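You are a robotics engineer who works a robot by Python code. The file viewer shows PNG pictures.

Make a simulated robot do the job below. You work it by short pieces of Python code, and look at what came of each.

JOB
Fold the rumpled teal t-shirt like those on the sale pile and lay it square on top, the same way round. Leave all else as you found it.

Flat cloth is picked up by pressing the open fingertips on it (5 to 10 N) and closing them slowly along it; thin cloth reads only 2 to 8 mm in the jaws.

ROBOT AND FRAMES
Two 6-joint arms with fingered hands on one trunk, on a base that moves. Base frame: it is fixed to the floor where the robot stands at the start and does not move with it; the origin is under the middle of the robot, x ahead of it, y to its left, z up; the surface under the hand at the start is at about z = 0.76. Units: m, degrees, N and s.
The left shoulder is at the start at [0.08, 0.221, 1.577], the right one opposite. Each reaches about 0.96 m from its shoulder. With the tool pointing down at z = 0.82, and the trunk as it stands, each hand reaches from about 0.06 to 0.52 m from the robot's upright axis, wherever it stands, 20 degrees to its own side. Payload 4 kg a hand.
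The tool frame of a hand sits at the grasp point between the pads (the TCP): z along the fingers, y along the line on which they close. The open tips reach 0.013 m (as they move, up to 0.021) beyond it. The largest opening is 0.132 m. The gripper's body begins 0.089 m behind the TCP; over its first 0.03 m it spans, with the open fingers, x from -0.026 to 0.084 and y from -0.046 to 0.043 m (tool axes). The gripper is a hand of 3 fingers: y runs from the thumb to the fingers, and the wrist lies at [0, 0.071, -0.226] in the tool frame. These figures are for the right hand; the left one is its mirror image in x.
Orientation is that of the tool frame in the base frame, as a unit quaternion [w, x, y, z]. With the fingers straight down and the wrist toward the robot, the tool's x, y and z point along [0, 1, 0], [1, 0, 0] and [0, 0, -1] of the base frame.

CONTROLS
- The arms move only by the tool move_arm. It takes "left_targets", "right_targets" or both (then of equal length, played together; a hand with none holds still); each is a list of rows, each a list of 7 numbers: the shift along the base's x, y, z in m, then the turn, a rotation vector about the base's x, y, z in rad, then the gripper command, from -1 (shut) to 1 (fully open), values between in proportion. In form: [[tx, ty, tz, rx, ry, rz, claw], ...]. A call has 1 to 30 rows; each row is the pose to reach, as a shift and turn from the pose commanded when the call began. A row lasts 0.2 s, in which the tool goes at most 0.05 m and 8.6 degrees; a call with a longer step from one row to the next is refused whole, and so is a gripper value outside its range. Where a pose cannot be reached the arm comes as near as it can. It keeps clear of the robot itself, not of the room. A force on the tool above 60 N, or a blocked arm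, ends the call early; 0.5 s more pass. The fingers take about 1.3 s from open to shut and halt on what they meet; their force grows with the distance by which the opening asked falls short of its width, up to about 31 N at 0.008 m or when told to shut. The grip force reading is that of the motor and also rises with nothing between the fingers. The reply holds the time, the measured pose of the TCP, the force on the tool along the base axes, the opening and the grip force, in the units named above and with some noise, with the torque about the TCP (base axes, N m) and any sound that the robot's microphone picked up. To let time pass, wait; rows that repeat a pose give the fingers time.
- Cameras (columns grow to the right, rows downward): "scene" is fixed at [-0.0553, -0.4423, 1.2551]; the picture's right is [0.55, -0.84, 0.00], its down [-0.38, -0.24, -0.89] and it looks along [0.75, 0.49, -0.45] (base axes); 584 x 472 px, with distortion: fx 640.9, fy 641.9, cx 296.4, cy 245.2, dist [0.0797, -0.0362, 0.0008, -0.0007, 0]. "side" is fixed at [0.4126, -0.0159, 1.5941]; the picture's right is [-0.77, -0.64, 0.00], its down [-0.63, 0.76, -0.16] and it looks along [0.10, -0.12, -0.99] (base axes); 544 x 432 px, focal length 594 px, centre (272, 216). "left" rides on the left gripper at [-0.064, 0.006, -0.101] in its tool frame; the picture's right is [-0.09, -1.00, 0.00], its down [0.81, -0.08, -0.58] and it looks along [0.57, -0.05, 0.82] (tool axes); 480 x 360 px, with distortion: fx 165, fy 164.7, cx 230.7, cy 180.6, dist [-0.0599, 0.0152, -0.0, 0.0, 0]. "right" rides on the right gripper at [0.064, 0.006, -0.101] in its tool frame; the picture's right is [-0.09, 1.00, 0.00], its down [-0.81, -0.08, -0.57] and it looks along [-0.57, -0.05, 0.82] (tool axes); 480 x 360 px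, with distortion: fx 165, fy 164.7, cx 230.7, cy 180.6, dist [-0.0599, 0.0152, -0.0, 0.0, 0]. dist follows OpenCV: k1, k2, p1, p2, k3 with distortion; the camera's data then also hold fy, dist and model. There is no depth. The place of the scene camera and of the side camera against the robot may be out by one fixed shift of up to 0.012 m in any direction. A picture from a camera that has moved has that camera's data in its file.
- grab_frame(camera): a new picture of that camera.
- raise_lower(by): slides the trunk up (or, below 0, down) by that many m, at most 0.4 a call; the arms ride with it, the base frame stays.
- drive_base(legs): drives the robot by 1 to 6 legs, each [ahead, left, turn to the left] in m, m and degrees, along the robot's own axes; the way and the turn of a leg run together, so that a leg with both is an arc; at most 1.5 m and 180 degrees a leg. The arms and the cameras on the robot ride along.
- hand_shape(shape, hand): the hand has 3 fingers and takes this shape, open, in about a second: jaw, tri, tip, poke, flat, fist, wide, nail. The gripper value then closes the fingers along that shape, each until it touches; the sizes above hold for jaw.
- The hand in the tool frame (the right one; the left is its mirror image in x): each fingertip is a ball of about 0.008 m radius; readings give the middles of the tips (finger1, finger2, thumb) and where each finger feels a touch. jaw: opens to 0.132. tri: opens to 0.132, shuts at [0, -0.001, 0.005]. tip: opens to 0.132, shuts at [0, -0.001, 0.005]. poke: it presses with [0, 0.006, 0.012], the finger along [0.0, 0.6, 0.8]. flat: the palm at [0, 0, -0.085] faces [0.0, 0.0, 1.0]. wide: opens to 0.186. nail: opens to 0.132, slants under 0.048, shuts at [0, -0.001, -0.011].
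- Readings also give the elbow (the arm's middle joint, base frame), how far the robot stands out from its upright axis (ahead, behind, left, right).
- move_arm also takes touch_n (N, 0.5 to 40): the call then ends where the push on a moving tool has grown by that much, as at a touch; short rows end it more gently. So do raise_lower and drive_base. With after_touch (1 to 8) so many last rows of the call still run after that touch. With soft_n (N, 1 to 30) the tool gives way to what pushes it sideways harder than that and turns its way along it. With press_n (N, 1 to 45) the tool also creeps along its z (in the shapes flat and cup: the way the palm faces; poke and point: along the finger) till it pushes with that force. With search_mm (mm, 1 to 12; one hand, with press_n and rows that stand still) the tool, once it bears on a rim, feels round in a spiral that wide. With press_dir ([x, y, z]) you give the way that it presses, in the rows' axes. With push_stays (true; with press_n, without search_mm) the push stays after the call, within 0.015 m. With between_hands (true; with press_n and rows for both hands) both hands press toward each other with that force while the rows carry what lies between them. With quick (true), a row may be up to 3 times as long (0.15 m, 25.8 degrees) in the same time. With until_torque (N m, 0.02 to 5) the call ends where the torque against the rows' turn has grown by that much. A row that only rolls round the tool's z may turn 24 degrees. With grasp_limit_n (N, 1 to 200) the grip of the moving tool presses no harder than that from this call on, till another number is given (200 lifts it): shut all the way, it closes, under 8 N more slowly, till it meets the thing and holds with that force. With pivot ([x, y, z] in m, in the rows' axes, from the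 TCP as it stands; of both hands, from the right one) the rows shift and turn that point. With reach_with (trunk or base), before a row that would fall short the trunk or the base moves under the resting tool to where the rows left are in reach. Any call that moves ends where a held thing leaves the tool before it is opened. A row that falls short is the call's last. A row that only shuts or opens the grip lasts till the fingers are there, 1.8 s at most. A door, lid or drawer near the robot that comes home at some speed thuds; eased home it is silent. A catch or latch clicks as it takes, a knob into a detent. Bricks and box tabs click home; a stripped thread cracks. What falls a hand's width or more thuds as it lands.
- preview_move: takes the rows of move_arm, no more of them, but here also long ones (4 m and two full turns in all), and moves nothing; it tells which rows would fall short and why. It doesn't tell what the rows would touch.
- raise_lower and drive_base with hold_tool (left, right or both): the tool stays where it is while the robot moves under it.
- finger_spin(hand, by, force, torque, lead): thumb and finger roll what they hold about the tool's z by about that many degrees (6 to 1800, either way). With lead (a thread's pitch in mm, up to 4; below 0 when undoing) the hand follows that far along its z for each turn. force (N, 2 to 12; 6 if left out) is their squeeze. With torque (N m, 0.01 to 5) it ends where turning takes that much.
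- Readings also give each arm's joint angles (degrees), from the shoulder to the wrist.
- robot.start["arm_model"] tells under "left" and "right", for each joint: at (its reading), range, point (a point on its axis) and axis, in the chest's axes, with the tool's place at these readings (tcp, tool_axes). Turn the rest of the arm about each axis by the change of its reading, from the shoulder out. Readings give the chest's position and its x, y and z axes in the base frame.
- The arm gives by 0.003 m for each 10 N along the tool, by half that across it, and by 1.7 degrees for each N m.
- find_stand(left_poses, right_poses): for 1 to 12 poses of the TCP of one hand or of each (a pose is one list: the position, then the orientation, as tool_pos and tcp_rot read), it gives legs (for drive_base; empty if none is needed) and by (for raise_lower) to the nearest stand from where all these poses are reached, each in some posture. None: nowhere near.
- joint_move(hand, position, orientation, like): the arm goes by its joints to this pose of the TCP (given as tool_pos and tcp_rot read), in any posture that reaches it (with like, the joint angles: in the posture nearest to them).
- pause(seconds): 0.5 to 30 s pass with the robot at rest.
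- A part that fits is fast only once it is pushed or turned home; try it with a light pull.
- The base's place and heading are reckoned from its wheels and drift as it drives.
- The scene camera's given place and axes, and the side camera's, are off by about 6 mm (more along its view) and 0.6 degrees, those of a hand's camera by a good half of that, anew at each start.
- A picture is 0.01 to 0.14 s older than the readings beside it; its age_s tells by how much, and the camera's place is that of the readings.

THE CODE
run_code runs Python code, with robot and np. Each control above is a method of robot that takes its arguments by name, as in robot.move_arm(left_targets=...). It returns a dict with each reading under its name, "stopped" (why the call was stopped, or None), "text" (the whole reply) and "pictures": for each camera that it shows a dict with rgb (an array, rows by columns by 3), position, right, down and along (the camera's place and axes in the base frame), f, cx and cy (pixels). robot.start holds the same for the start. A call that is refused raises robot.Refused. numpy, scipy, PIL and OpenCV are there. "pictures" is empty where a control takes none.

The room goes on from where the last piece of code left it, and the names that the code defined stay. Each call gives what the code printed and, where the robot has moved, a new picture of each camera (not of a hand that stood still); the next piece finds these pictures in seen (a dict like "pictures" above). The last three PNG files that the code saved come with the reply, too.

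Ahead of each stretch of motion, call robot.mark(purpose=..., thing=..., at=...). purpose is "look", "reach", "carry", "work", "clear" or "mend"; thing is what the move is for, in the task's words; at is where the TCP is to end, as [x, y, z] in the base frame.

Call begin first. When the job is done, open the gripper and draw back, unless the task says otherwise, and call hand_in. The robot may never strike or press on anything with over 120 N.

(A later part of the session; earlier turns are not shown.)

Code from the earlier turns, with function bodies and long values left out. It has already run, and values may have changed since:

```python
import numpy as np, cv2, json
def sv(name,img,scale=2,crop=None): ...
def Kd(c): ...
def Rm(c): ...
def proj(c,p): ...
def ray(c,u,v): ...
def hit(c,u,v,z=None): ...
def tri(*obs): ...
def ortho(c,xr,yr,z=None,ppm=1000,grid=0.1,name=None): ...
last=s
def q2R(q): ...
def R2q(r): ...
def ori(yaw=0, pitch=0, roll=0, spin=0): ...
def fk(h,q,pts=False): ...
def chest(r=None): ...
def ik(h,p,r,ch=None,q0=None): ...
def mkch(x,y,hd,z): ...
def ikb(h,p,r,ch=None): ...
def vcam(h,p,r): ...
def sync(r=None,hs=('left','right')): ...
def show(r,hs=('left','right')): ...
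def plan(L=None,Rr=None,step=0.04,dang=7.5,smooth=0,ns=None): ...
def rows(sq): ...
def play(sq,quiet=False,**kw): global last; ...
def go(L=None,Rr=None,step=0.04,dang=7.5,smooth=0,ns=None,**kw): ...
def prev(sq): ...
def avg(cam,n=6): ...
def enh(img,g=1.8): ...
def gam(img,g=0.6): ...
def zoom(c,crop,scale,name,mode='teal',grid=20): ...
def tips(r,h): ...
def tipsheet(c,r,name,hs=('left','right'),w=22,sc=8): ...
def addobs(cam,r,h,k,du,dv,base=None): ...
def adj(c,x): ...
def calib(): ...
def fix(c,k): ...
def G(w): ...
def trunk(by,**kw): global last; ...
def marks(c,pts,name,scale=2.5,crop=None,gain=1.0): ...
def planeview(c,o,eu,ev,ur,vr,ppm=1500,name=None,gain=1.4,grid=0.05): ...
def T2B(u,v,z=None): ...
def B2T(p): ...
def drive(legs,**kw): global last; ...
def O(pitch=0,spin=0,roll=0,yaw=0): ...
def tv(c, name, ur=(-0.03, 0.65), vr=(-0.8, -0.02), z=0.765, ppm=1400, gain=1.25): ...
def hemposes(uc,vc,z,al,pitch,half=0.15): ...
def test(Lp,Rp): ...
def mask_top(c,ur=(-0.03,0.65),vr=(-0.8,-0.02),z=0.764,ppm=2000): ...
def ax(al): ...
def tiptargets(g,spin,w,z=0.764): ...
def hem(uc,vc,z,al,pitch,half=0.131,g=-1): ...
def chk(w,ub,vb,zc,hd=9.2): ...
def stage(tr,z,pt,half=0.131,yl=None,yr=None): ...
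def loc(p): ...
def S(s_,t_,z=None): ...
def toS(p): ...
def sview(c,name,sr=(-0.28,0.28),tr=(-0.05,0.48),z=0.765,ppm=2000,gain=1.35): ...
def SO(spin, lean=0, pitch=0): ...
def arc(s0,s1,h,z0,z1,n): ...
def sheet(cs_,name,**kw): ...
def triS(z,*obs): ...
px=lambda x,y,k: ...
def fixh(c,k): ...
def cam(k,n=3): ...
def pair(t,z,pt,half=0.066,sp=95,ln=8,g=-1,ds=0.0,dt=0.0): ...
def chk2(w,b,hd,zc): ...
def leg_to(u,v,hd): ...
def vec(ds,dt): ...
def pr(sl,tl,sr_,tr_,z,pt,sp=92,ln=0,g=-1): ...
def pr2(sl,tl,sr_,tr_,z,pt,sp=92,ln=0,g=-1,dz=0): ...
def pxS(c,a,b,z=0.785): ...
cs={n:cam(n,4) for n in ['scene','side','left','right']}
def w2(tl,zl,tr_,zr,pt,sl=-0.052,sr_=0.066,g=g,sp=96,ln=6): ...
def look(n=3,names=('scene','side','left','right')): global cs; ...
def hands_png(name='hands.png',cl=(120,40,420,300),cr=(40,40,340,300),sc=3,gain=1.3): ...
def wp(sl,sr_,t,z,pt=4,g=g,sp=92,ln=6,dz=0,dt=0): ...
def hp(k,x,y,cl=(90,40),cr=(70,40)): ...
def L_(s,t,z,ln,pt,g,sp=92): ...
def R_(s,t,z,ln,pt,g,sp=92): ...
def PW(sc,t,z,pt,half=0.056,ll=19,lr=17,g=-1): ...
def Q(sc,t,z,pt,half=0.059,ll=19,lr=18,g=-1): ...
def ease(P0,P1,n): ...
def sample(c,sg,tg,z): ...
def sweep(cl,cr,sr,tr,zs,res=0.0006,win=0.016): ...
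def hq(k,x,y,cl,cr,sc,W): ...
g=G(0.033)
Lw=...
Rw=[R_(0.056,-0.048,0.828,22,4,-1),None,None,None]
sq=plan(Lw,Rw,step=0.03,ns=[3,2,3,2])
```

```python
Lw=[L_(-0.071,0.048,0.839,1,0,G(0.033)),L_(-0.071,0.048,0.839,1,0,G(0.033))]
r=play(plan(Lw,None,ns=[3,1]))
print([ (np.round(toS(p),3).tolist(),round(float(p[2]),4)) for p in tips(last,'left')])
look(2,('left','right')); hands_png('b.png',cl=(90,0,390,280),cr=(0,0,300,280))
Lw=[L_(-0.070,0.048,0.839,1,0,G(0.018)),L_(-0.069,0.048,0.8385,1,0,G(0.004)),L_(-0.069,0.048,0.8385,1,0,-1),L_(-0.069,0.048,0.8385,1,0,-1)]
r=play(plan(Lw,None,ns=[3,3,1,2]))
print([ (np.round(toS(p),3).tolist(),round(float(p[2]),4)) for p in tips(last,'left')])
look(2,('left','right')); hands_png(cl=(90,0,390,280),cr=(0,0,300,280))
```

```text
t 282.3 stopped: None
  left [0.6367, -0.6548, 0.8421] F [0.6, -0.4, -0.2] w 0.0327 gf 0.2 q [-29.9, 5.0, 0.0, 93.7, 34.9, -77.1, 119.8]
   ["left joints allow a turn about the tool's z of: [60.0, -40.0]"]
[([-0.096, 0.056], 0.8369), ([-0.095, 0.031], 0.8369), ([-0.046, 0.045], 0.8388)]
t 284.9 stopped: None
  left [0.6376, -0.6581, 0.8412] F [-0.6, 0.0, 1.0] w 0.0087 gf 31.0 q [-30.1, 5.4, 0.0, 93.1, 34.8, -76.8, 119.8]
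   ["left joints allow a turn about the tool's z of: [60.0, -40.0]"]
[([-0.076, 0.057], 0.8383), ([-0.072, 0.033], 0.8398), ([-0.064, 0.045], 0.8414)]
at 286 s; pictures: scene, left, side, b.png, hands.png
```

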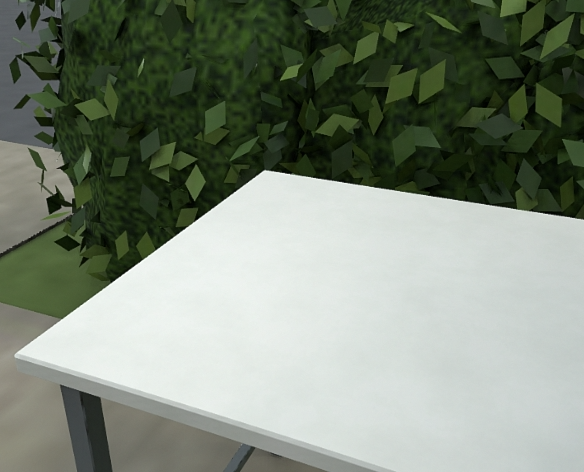

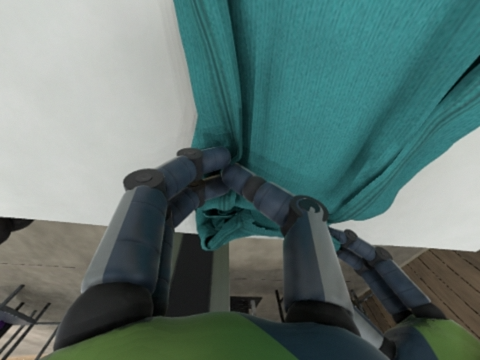

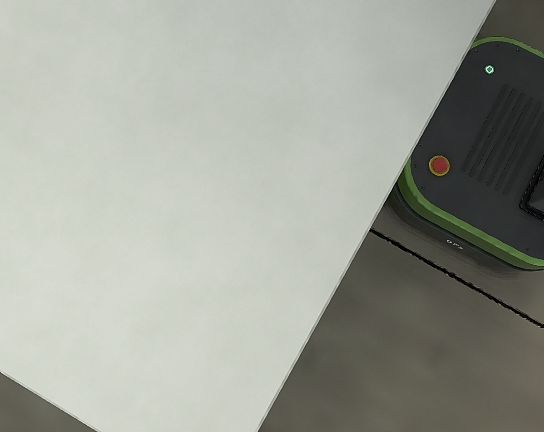

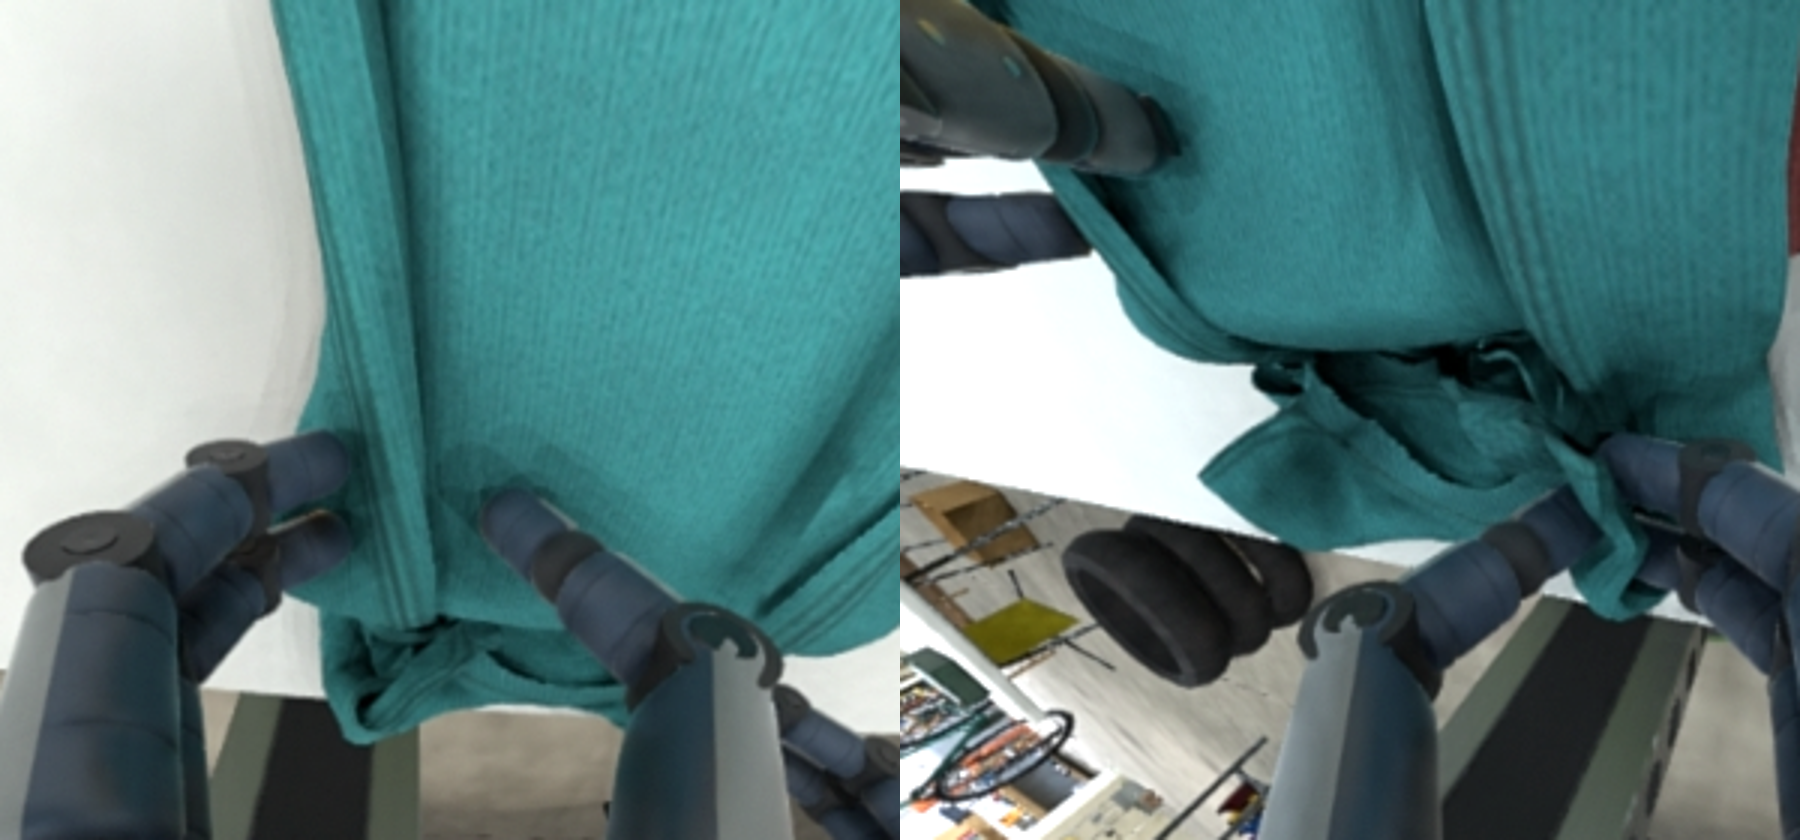

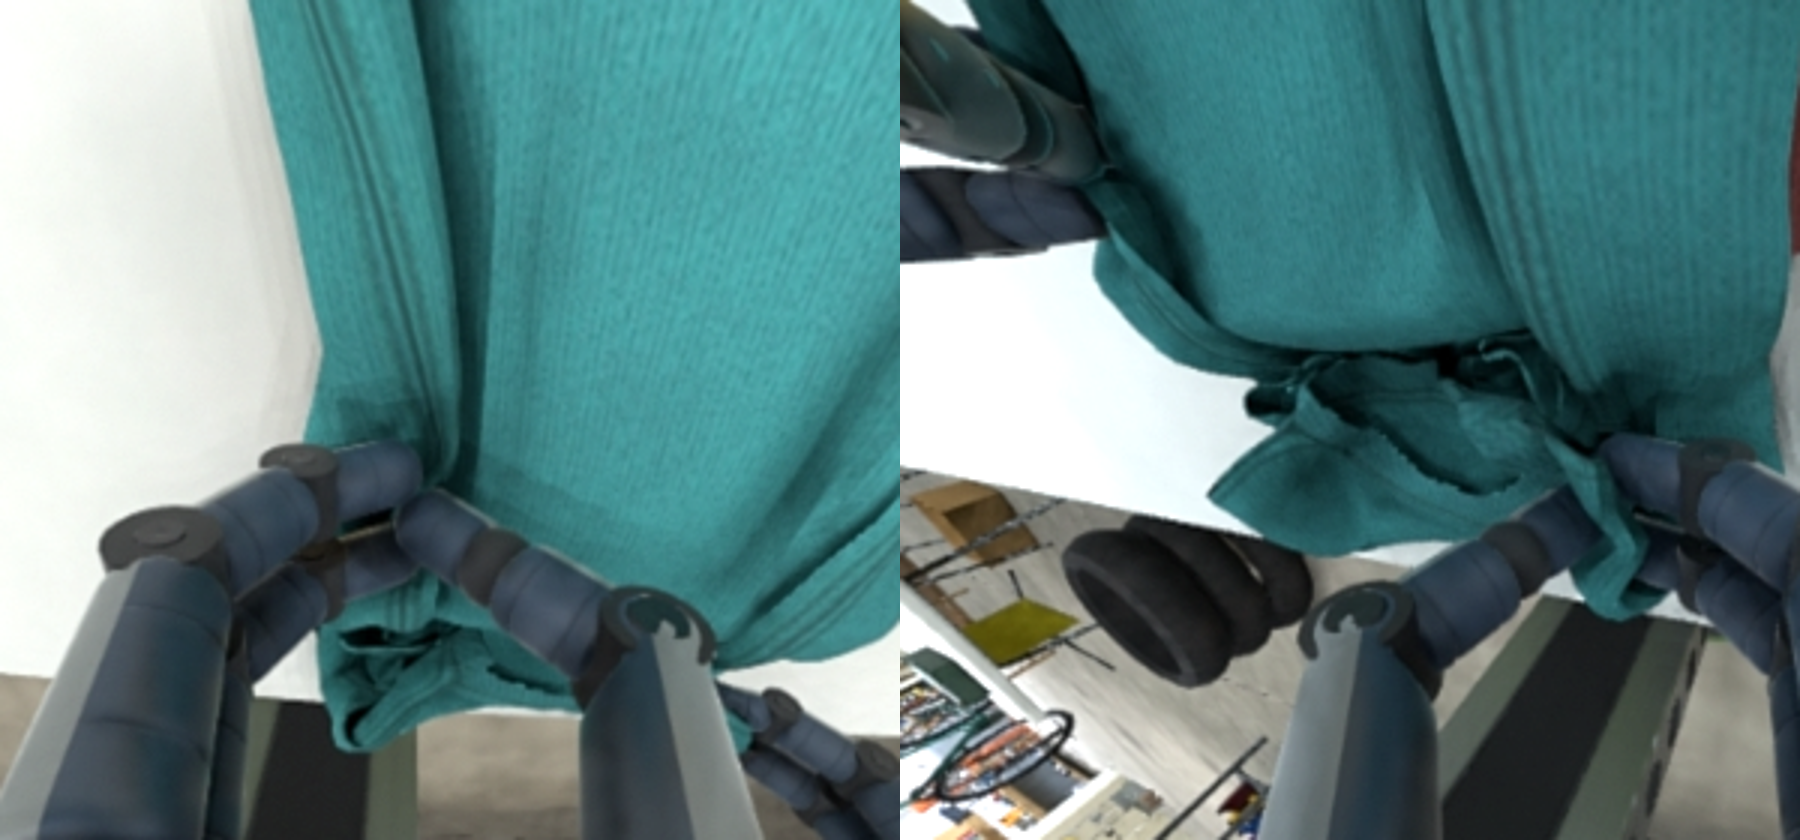

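```python
Lw=[L_(-0.064,0.048,0.85,2,1,-1),L_(-0.049,0.048,0.853,5,2,-1),L_(-0.034,0.048,0.846,8,3,-1)]
sq=plan(Lw,None,step=0.008,smooth=1); prev(sq)
r=play(sq)
look(2,('left','right')); hands_png(cl=(90,0,390,280),cr=(0,0,300,280))
sheet([cs['left'],cs['right']],'a.png',sr=(-0.15,0.15),tr=(-0.10,0.16),z=0.833,ppm=2800,gain=1.3)
```

```text
7 rows; every row is in reach
left fingertips at the last pose, as now bent (base frame): [[0.655, -0.682, 0.845], [0.632, -0.689, 0.845], [0.645, -0.694, 0.85]]
t 291.4 stopped: None
  left [0.6438, -0.6904, 0.8491] F [-0.2, -0.5, -0.1] w 0.0075 gf 31.2 q [-31.9, 4.4, 0.0, 93.8, 39.6, -70.1, 117.8]
   ["left joints allow a turn about the tool's z of: [70.0, -40.0]"]
at 293 s; pictures: scene, left, side, hands.png, a.png
```

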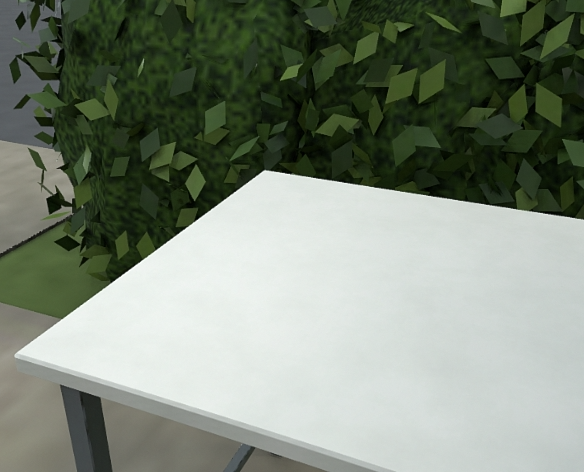

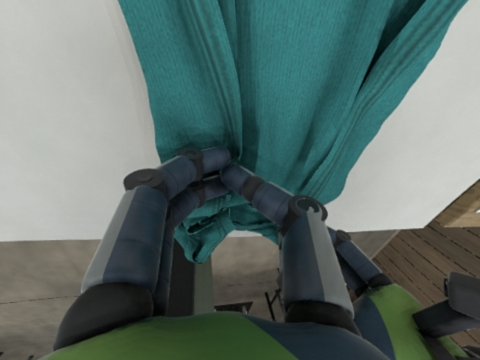

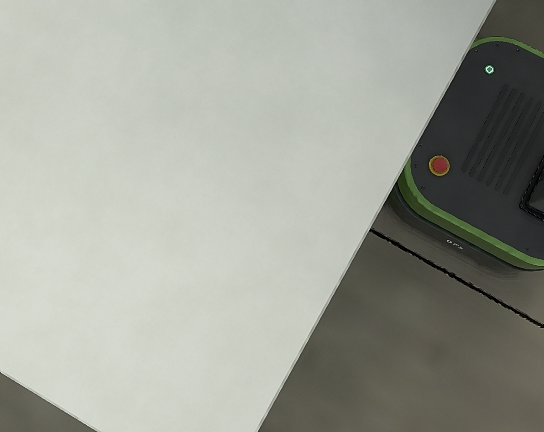

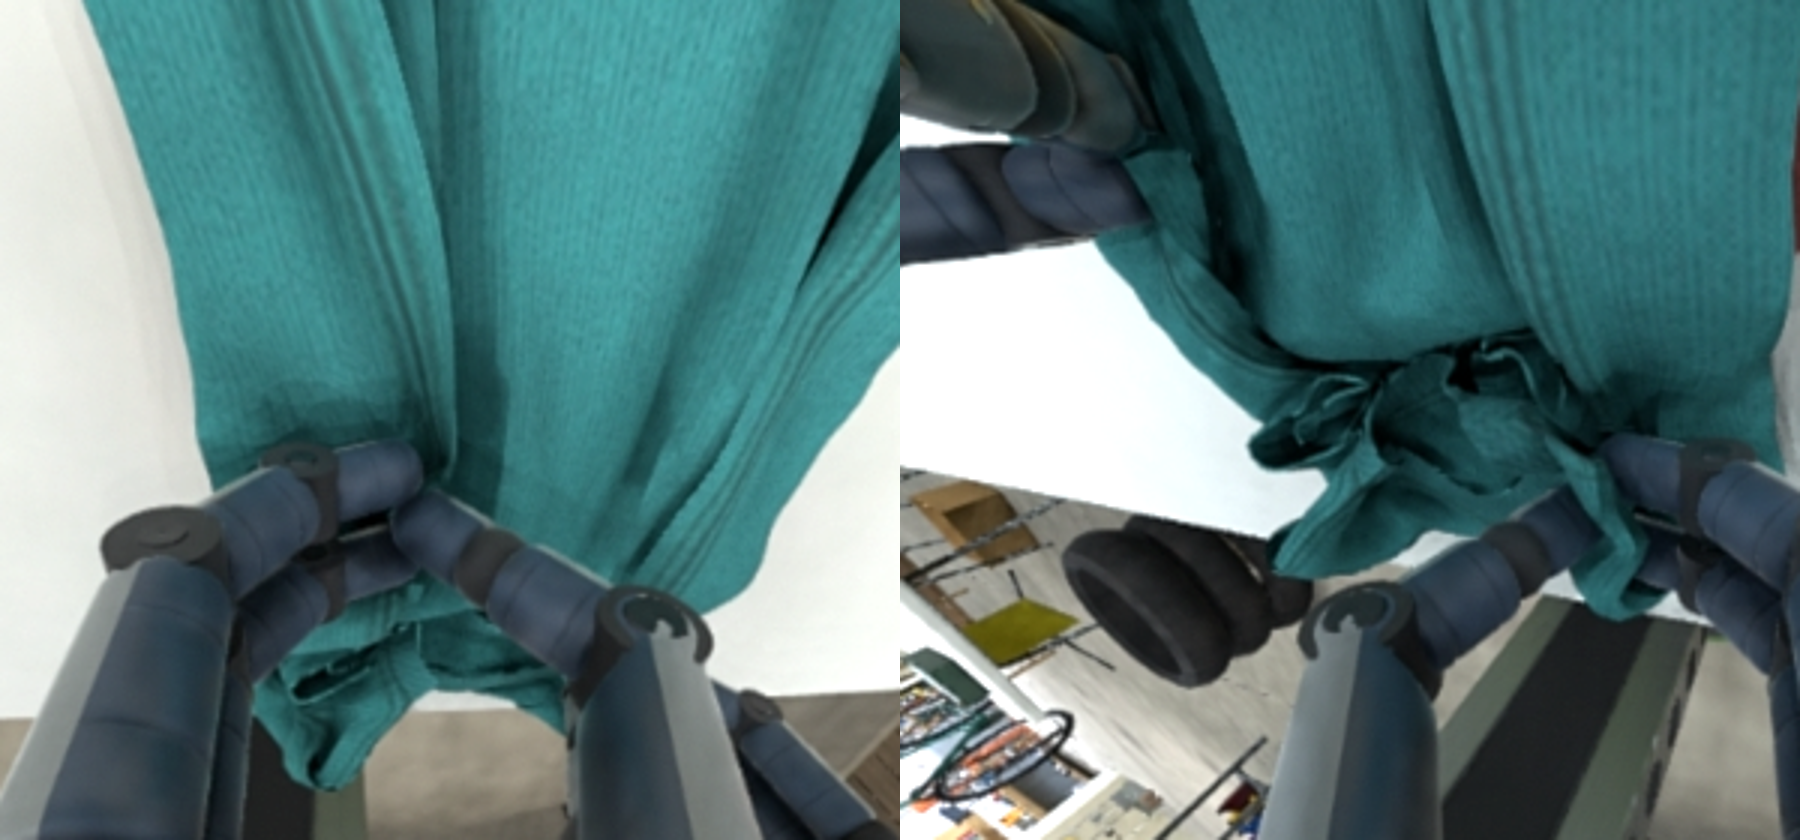

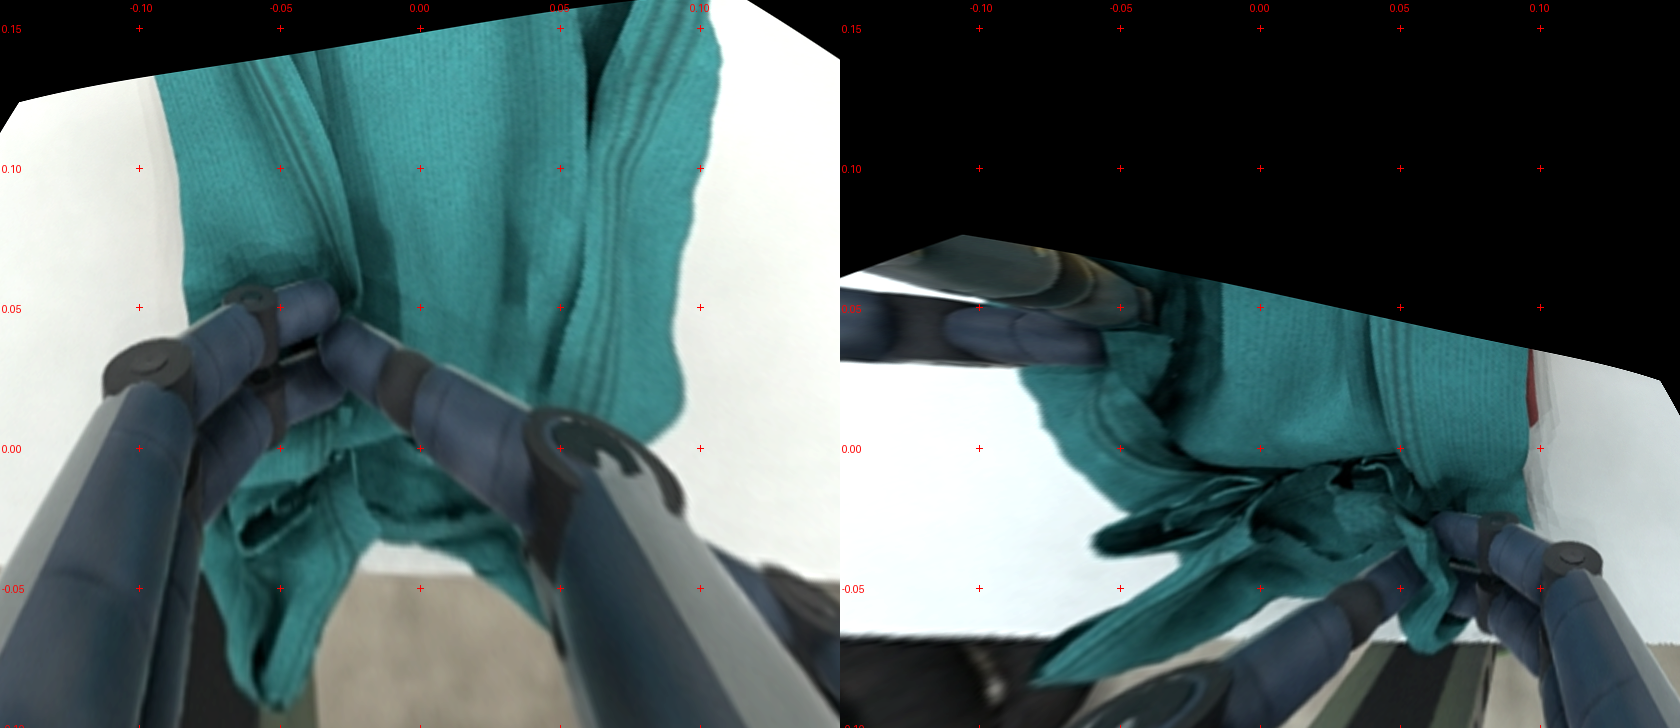

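```python
g=G(0.02)
Lw=[L_(-0.033,0.048,0.842,8,2,-1),L_(-0.033,0.048,0.843,6,2,g),L_(-0.034,0.05,0.872,4,2,g),L_(-0.055,0.115,0.89,2,2,G(0.03))]
sq=plan(Lw,None,step=0.022,ns=[1,3,2,3]); prev(sq)
r=play(sq)
look(2,('left','right')); hands_png(cl=(110,0,410,280),cr=(0,0,300,280))
sheet([cs['left'],cs['right']],'a.png',sr=(-0.15,0.15),tr=(-0.10,0.24),z=0.833,ppm=2800,gain=1.3)
```

```text
10 rows; every row is in reach
left fingertips at the last pose, as now bent (base frame): [[0.717, -0.649, 0.89], [0.694, -0.656, 0.89], [0.707, -0.661, 0.893]]
t 298.5 stopped: None
  left [0.7089, -0.6588, 0.8934] F [-0.5, -0.1, -0.2] w 0.0286 gf 0.1 q [-27.6, 14.9, 0.0, 89.3, 35.5, -81.0, 119.8]
   ["left joints allow a turn about the tool's z of: [60.0, -40.0]"]
at 299 s; pictures: scene, left, side, hands.png, a.png
```

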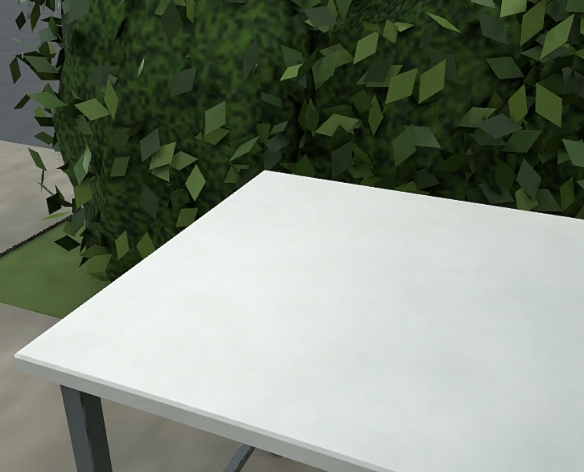

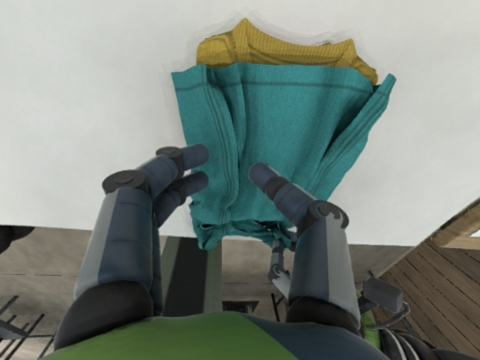

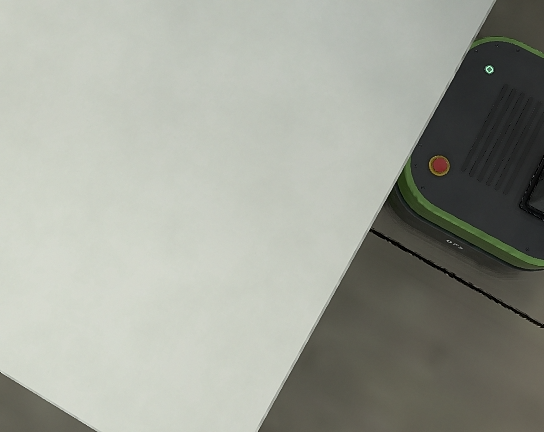

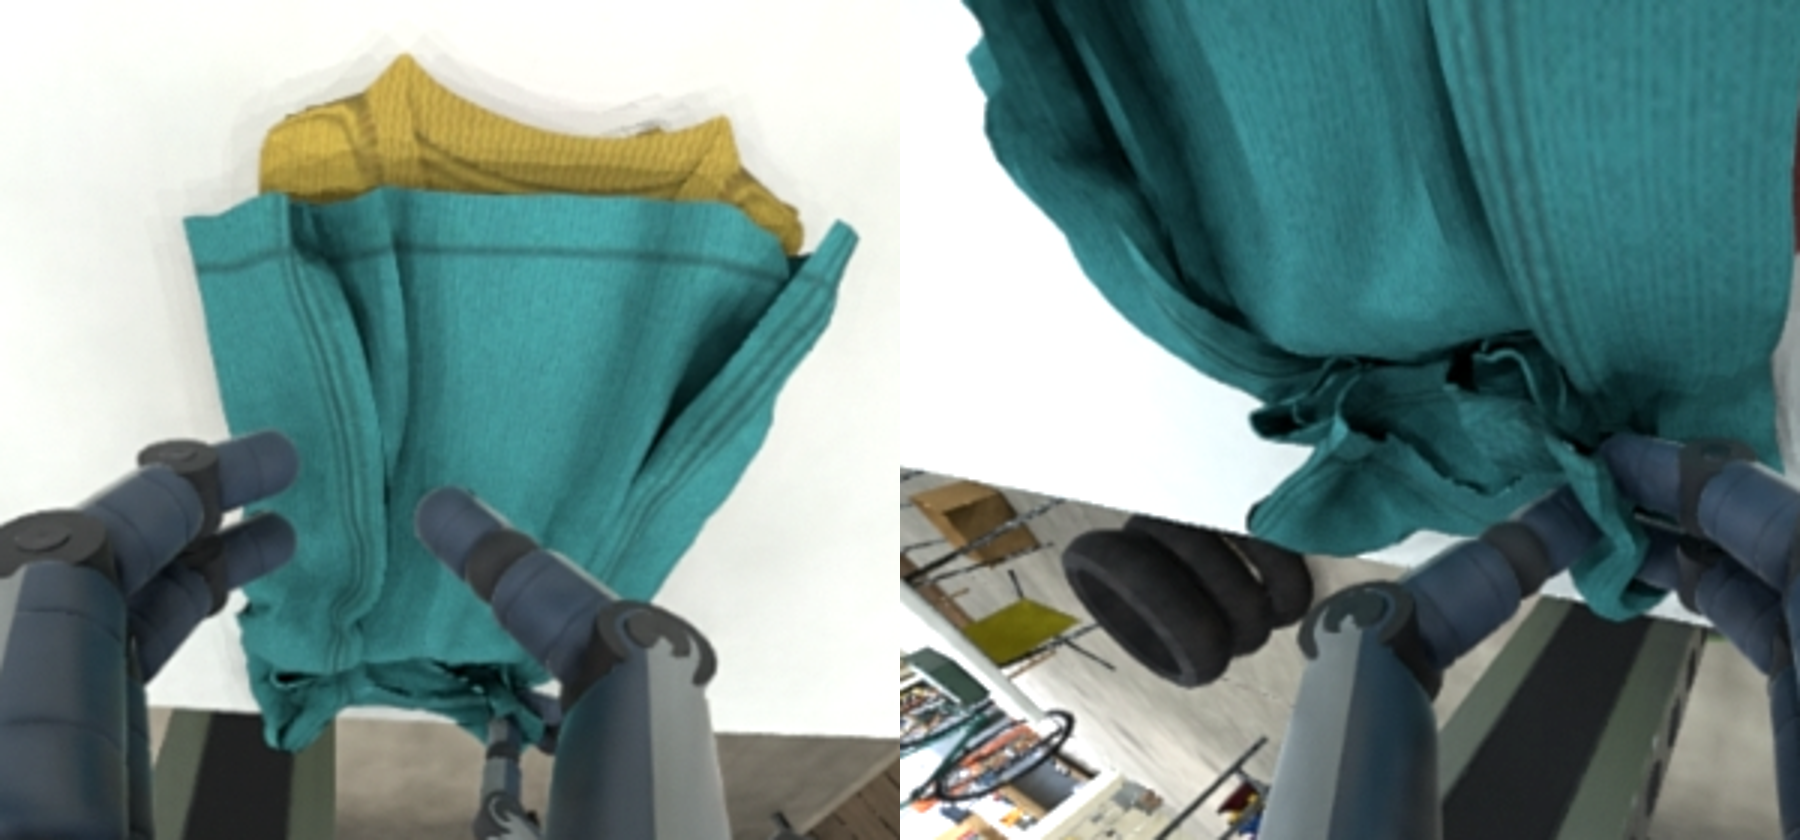

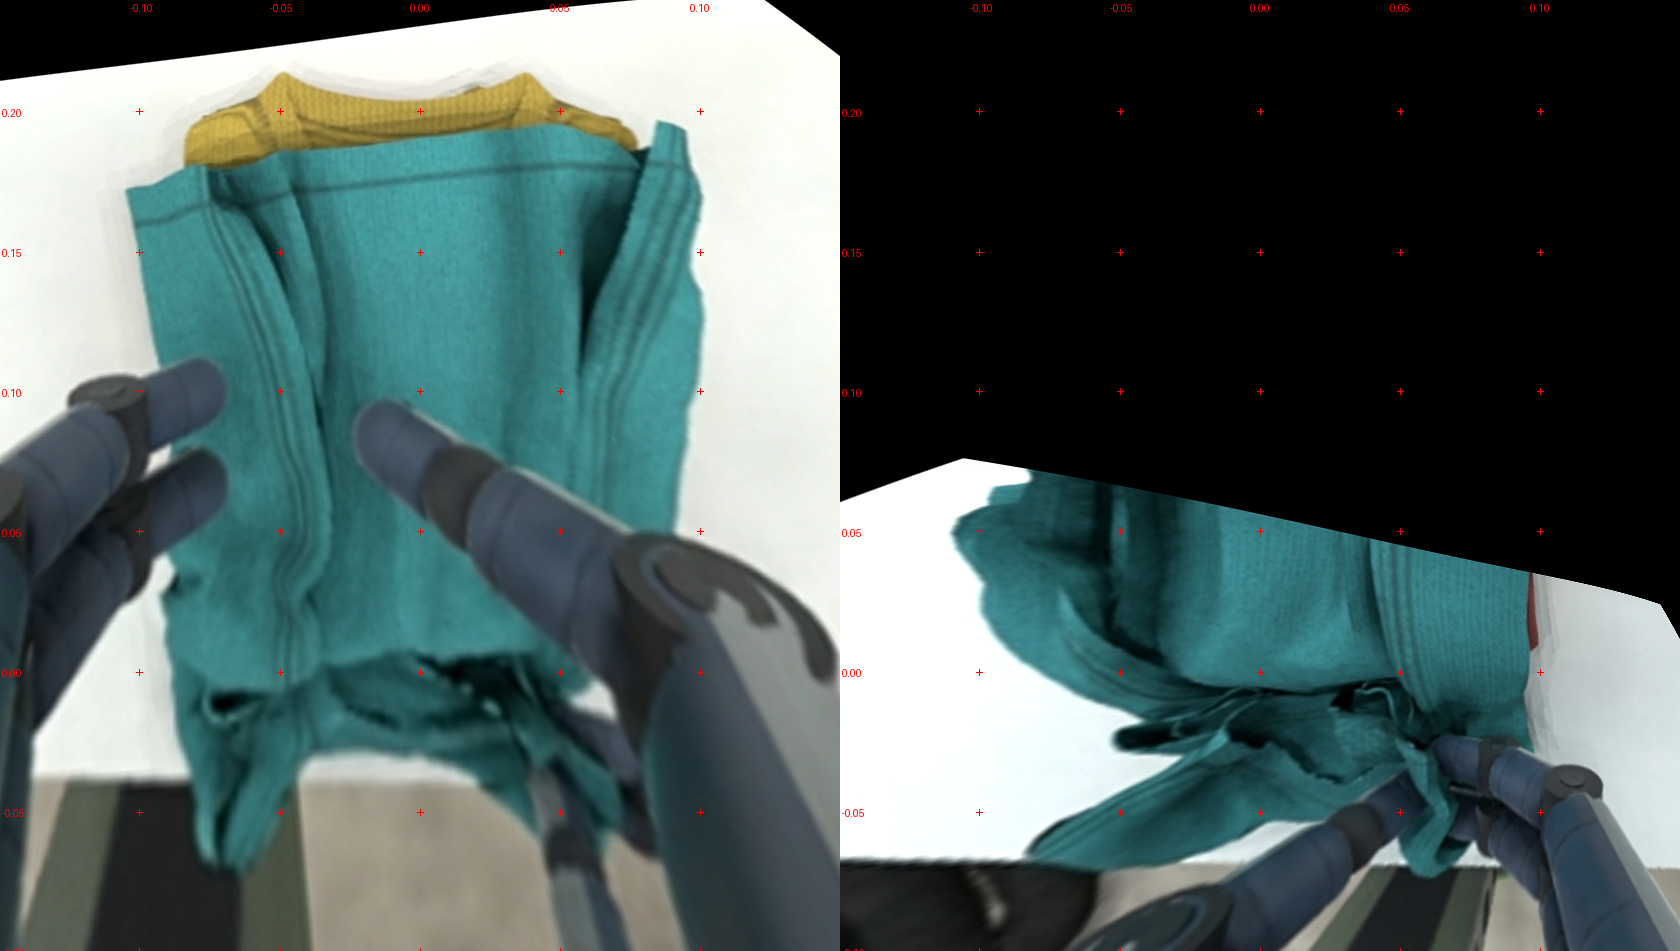

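```python
robot.mark(purpose="mend",thing="left hem corner of the teal t-shirt",at=list(S(-0.068,0.152,0.842)))
g=G(0.034)
Lw=[L_(-0.068,0.148,0.866,1,1,g),L_(-0.069,0.152,0.8385,1,0,g),L_(-0.069,0.152,0.8385,1,0,g),
    L_(-0.068,0.152,0.8385,1,0,G(0.018)),L_(-0.067,0.152,0.838,1,0,G(0.004)),L_(-0.067,0.152,0.838,1,0,-1),L_(-0.067,0.152,0.838,1,0,-1)]
sq=plan(Lw,None,step=0.016,ns=[3,3,1,3,3,1,1]); prev(sq)
r=play(sq)
print([ (np.round(toS(p),3).tolist(),round(float(p[2]),4)) for p in tips(last,'left')])
look(2,('left',))
marks(cs['left'],[],'a.png',scale=4,crop=(120,20,380,260),gain=1.4)
sheet([cs['left']],'b.png',sr=(-0.15,0.15),tr=(-0.02,0.24),z=0.83,ppm=2800,gain=1.3)
```

```text
15 rows; every row is in reach
left fingertips at the last pose, as now bent (base frame): [[0.748, -0.615, 0.834], [0.724, -0.619, 0.834], [0.746, -0.663, 0.837]]
t 302.2 stopped: None
  left [0.7405, -0.6401, 0.8406] F [-0.8, 0.3, 1.6] w 0.0086 gf 31.4 q [-24.3, 20.4, 0.0, 72.7, 37.6, -75.9, 111.8]
   ["left joints allow a turn about the tool's z of: [290.0, -50.0]"]
[([-0.073, 0.161], 0.8375), ([-0.073, 0.137], 0.8373), ([-0.061, 0.15], 0.8406)]
at 302 s; pictures: scene, left, side, a.png, b.png
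```

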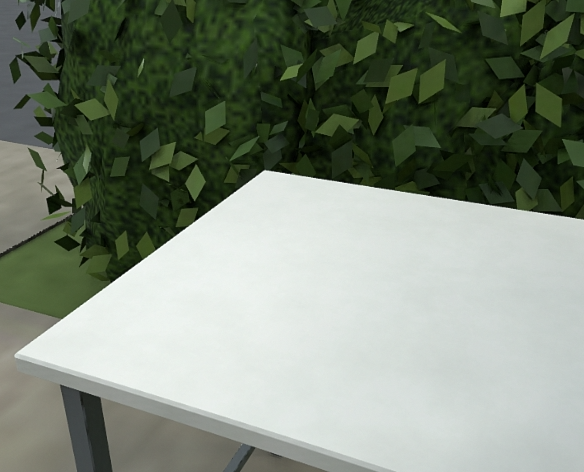

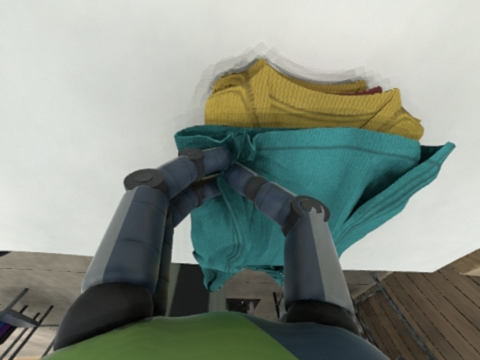

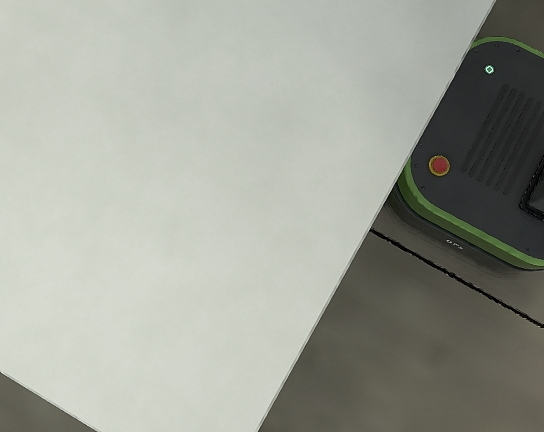

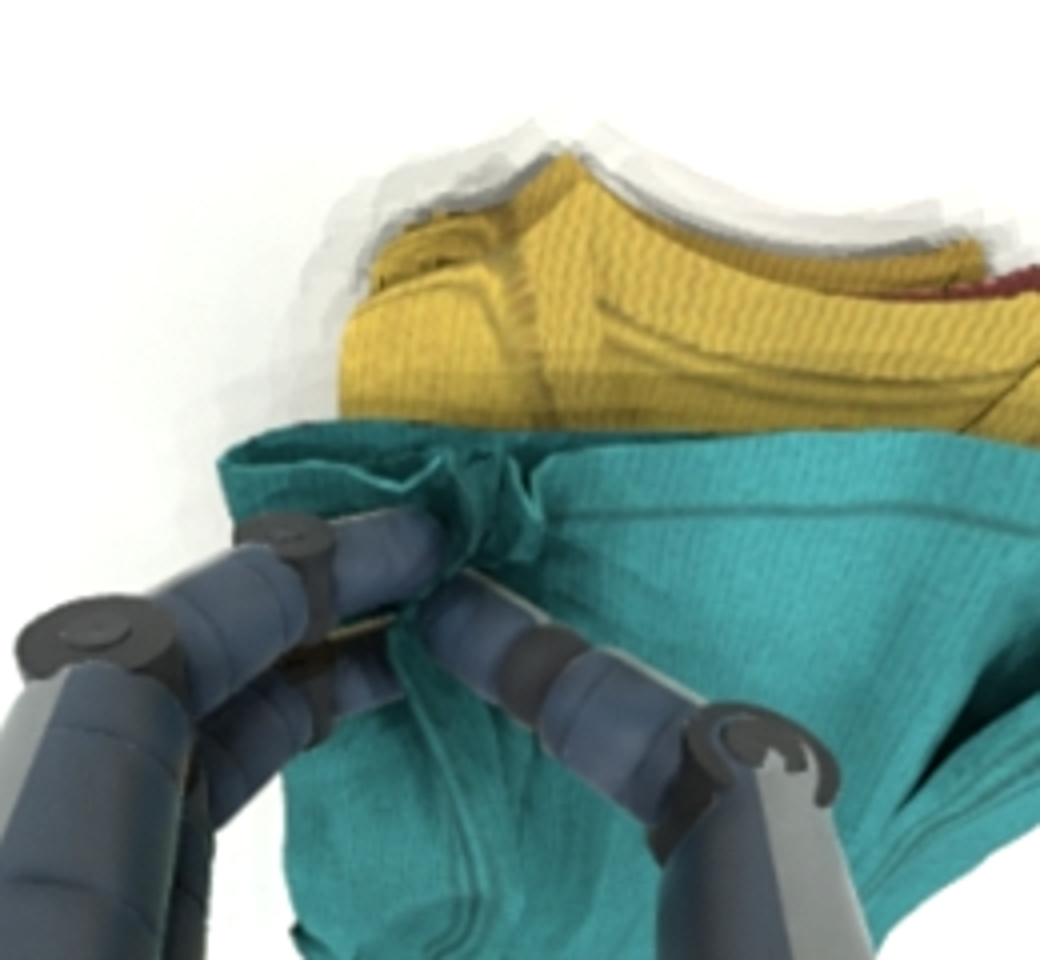

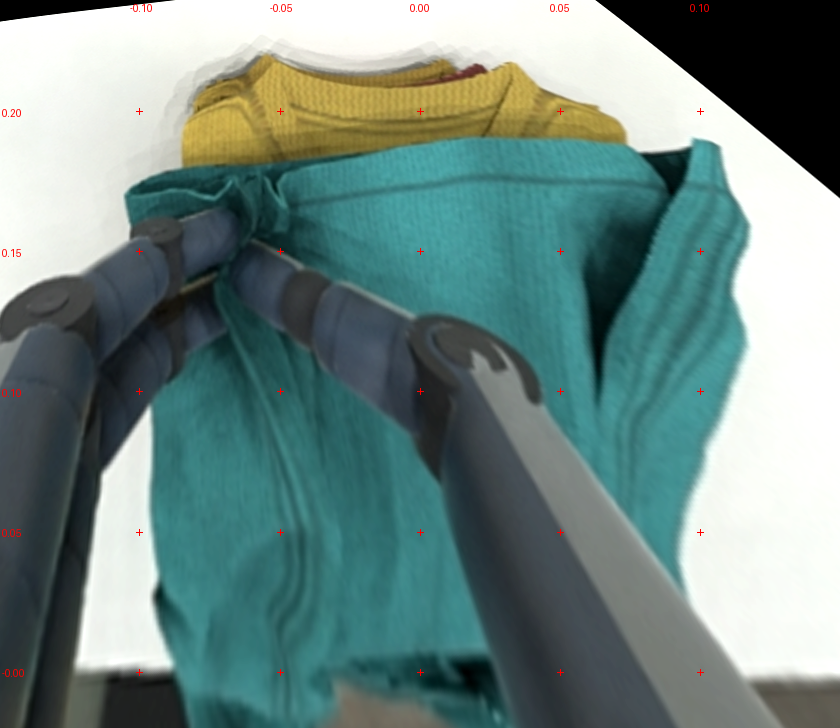

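```python
Lw=[L_(-0.060,0.156,0.847,3,1,-1),L_(-0.040,0.164,0.845,6,1,-1)]
r=play(plan(Lw,None,step=0.007))
look(2,('left',))
marks(cs['left'],[],'a.png',scale=4,crop=(120,20,380,260),gain=1.4)
sheet([cs['left']],'b.png',sr=(-0.15,0.15),tr=(-0.02,0.24),z=0.83,ppm=2800,gain=1.3)
```

```text
t 303.9 stopped: None
  left [0.7569, -0.6637, 0.8473] F [-0.4, -0.3, 0.6] w 0.0081 gf 31.3 q [-25.0, 22.2, 0.0, 70.1, 41.7, -72.5, 110.0]
   ["left joints allow a turn about the tool's z of: [290.0, -50.0]"]
at 304 s; pictures: scene, left, side, a.png, b.png
```

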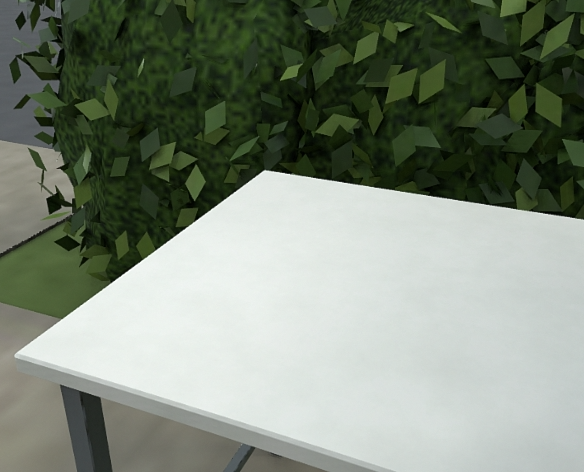

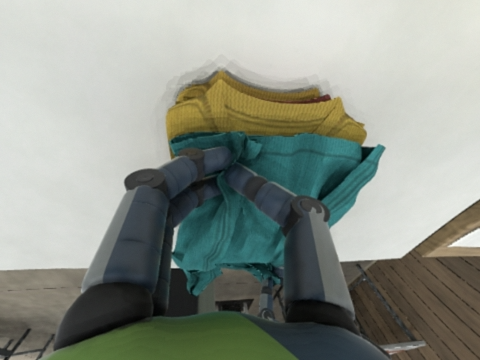

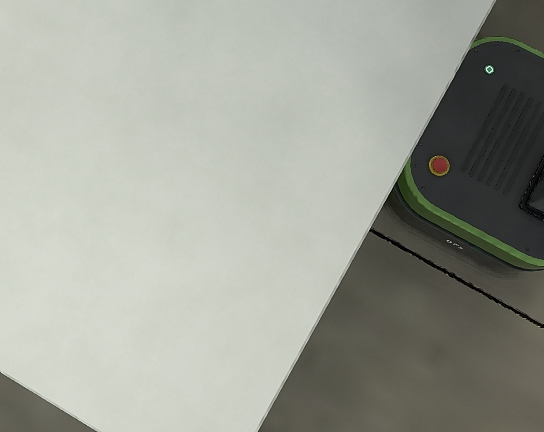

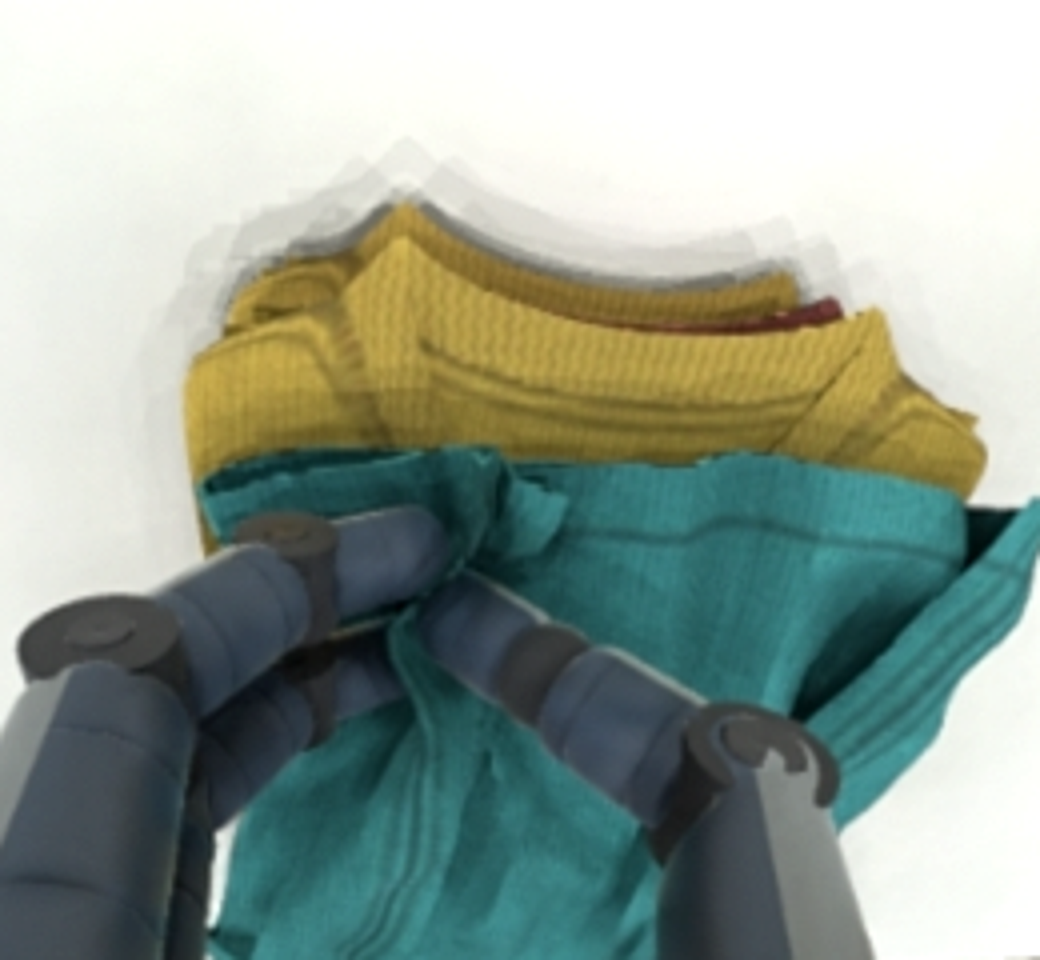

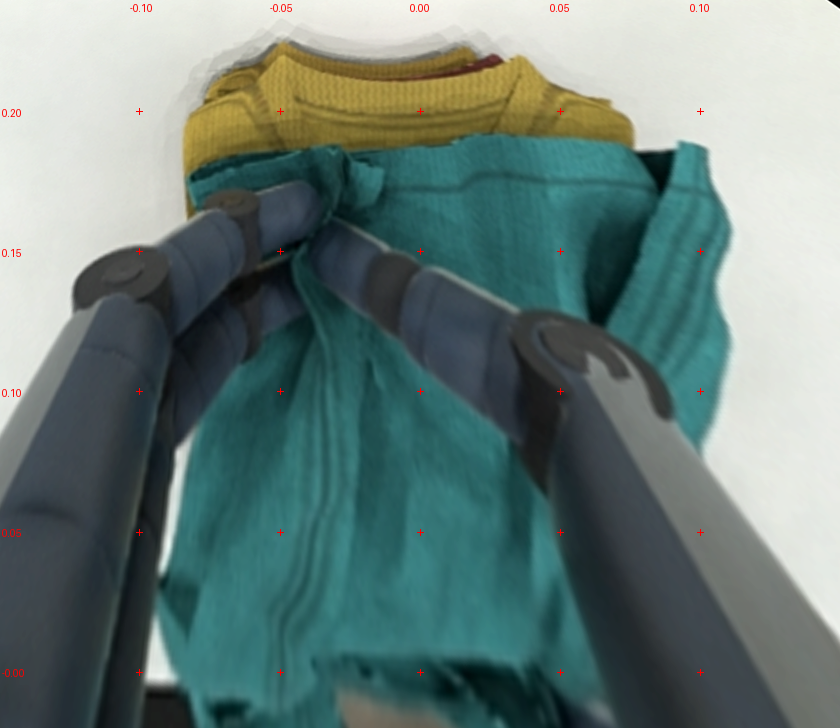

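```python
g=G(0.018)
Lw=[L_(-0.041,0.164,0.844,5,1,g),L_(-0.042,0.162,0.872,4,2,g),L_(-0.055,0.11,0.895,4,3,G(0.03))]
robot.mark(purpose="reach",thing="left shoulder of the teal t-shirt",at=list(S(-0.07,-0.05,0.83)))
sq=plan(Lw,None,step=0.022,ns=[3,2,3]); prev(sq)
r=play(sq)
look(2,('left','right')); hands_png(cl=(110,0,410,280),cr=(0,0,300,280))
sheet([cs['left'],cs['right']],'a.png',sr=(-0.15,0.15),tr=(-0.10,0.24),z=0.833,ppm=2800,gain=1.3)
```

```text
8 rows; every row is in reach
left fingertips at the last pose, as now bent (base frame): [[0.712, -0.651, 0.895], [0.689, -0.655, 0.893], [0.703, -0.664, 0.898]]
  [left off by 0.0060]
t 306.2 stopped: None
  left [0.7005, -0.6592, 0.8998] F [0.4, 0.0, 0.7] w 0.0289 gf 0.1 q [-27.2, 12.9, 0.0, 92.2, 36.8, -80.5, 119.2]
   ["left joints allow a turn about the tool's z of: [60.0, -40.0]"]
at 306 s; pictures: scene, left, side, hands.png, a.png
```

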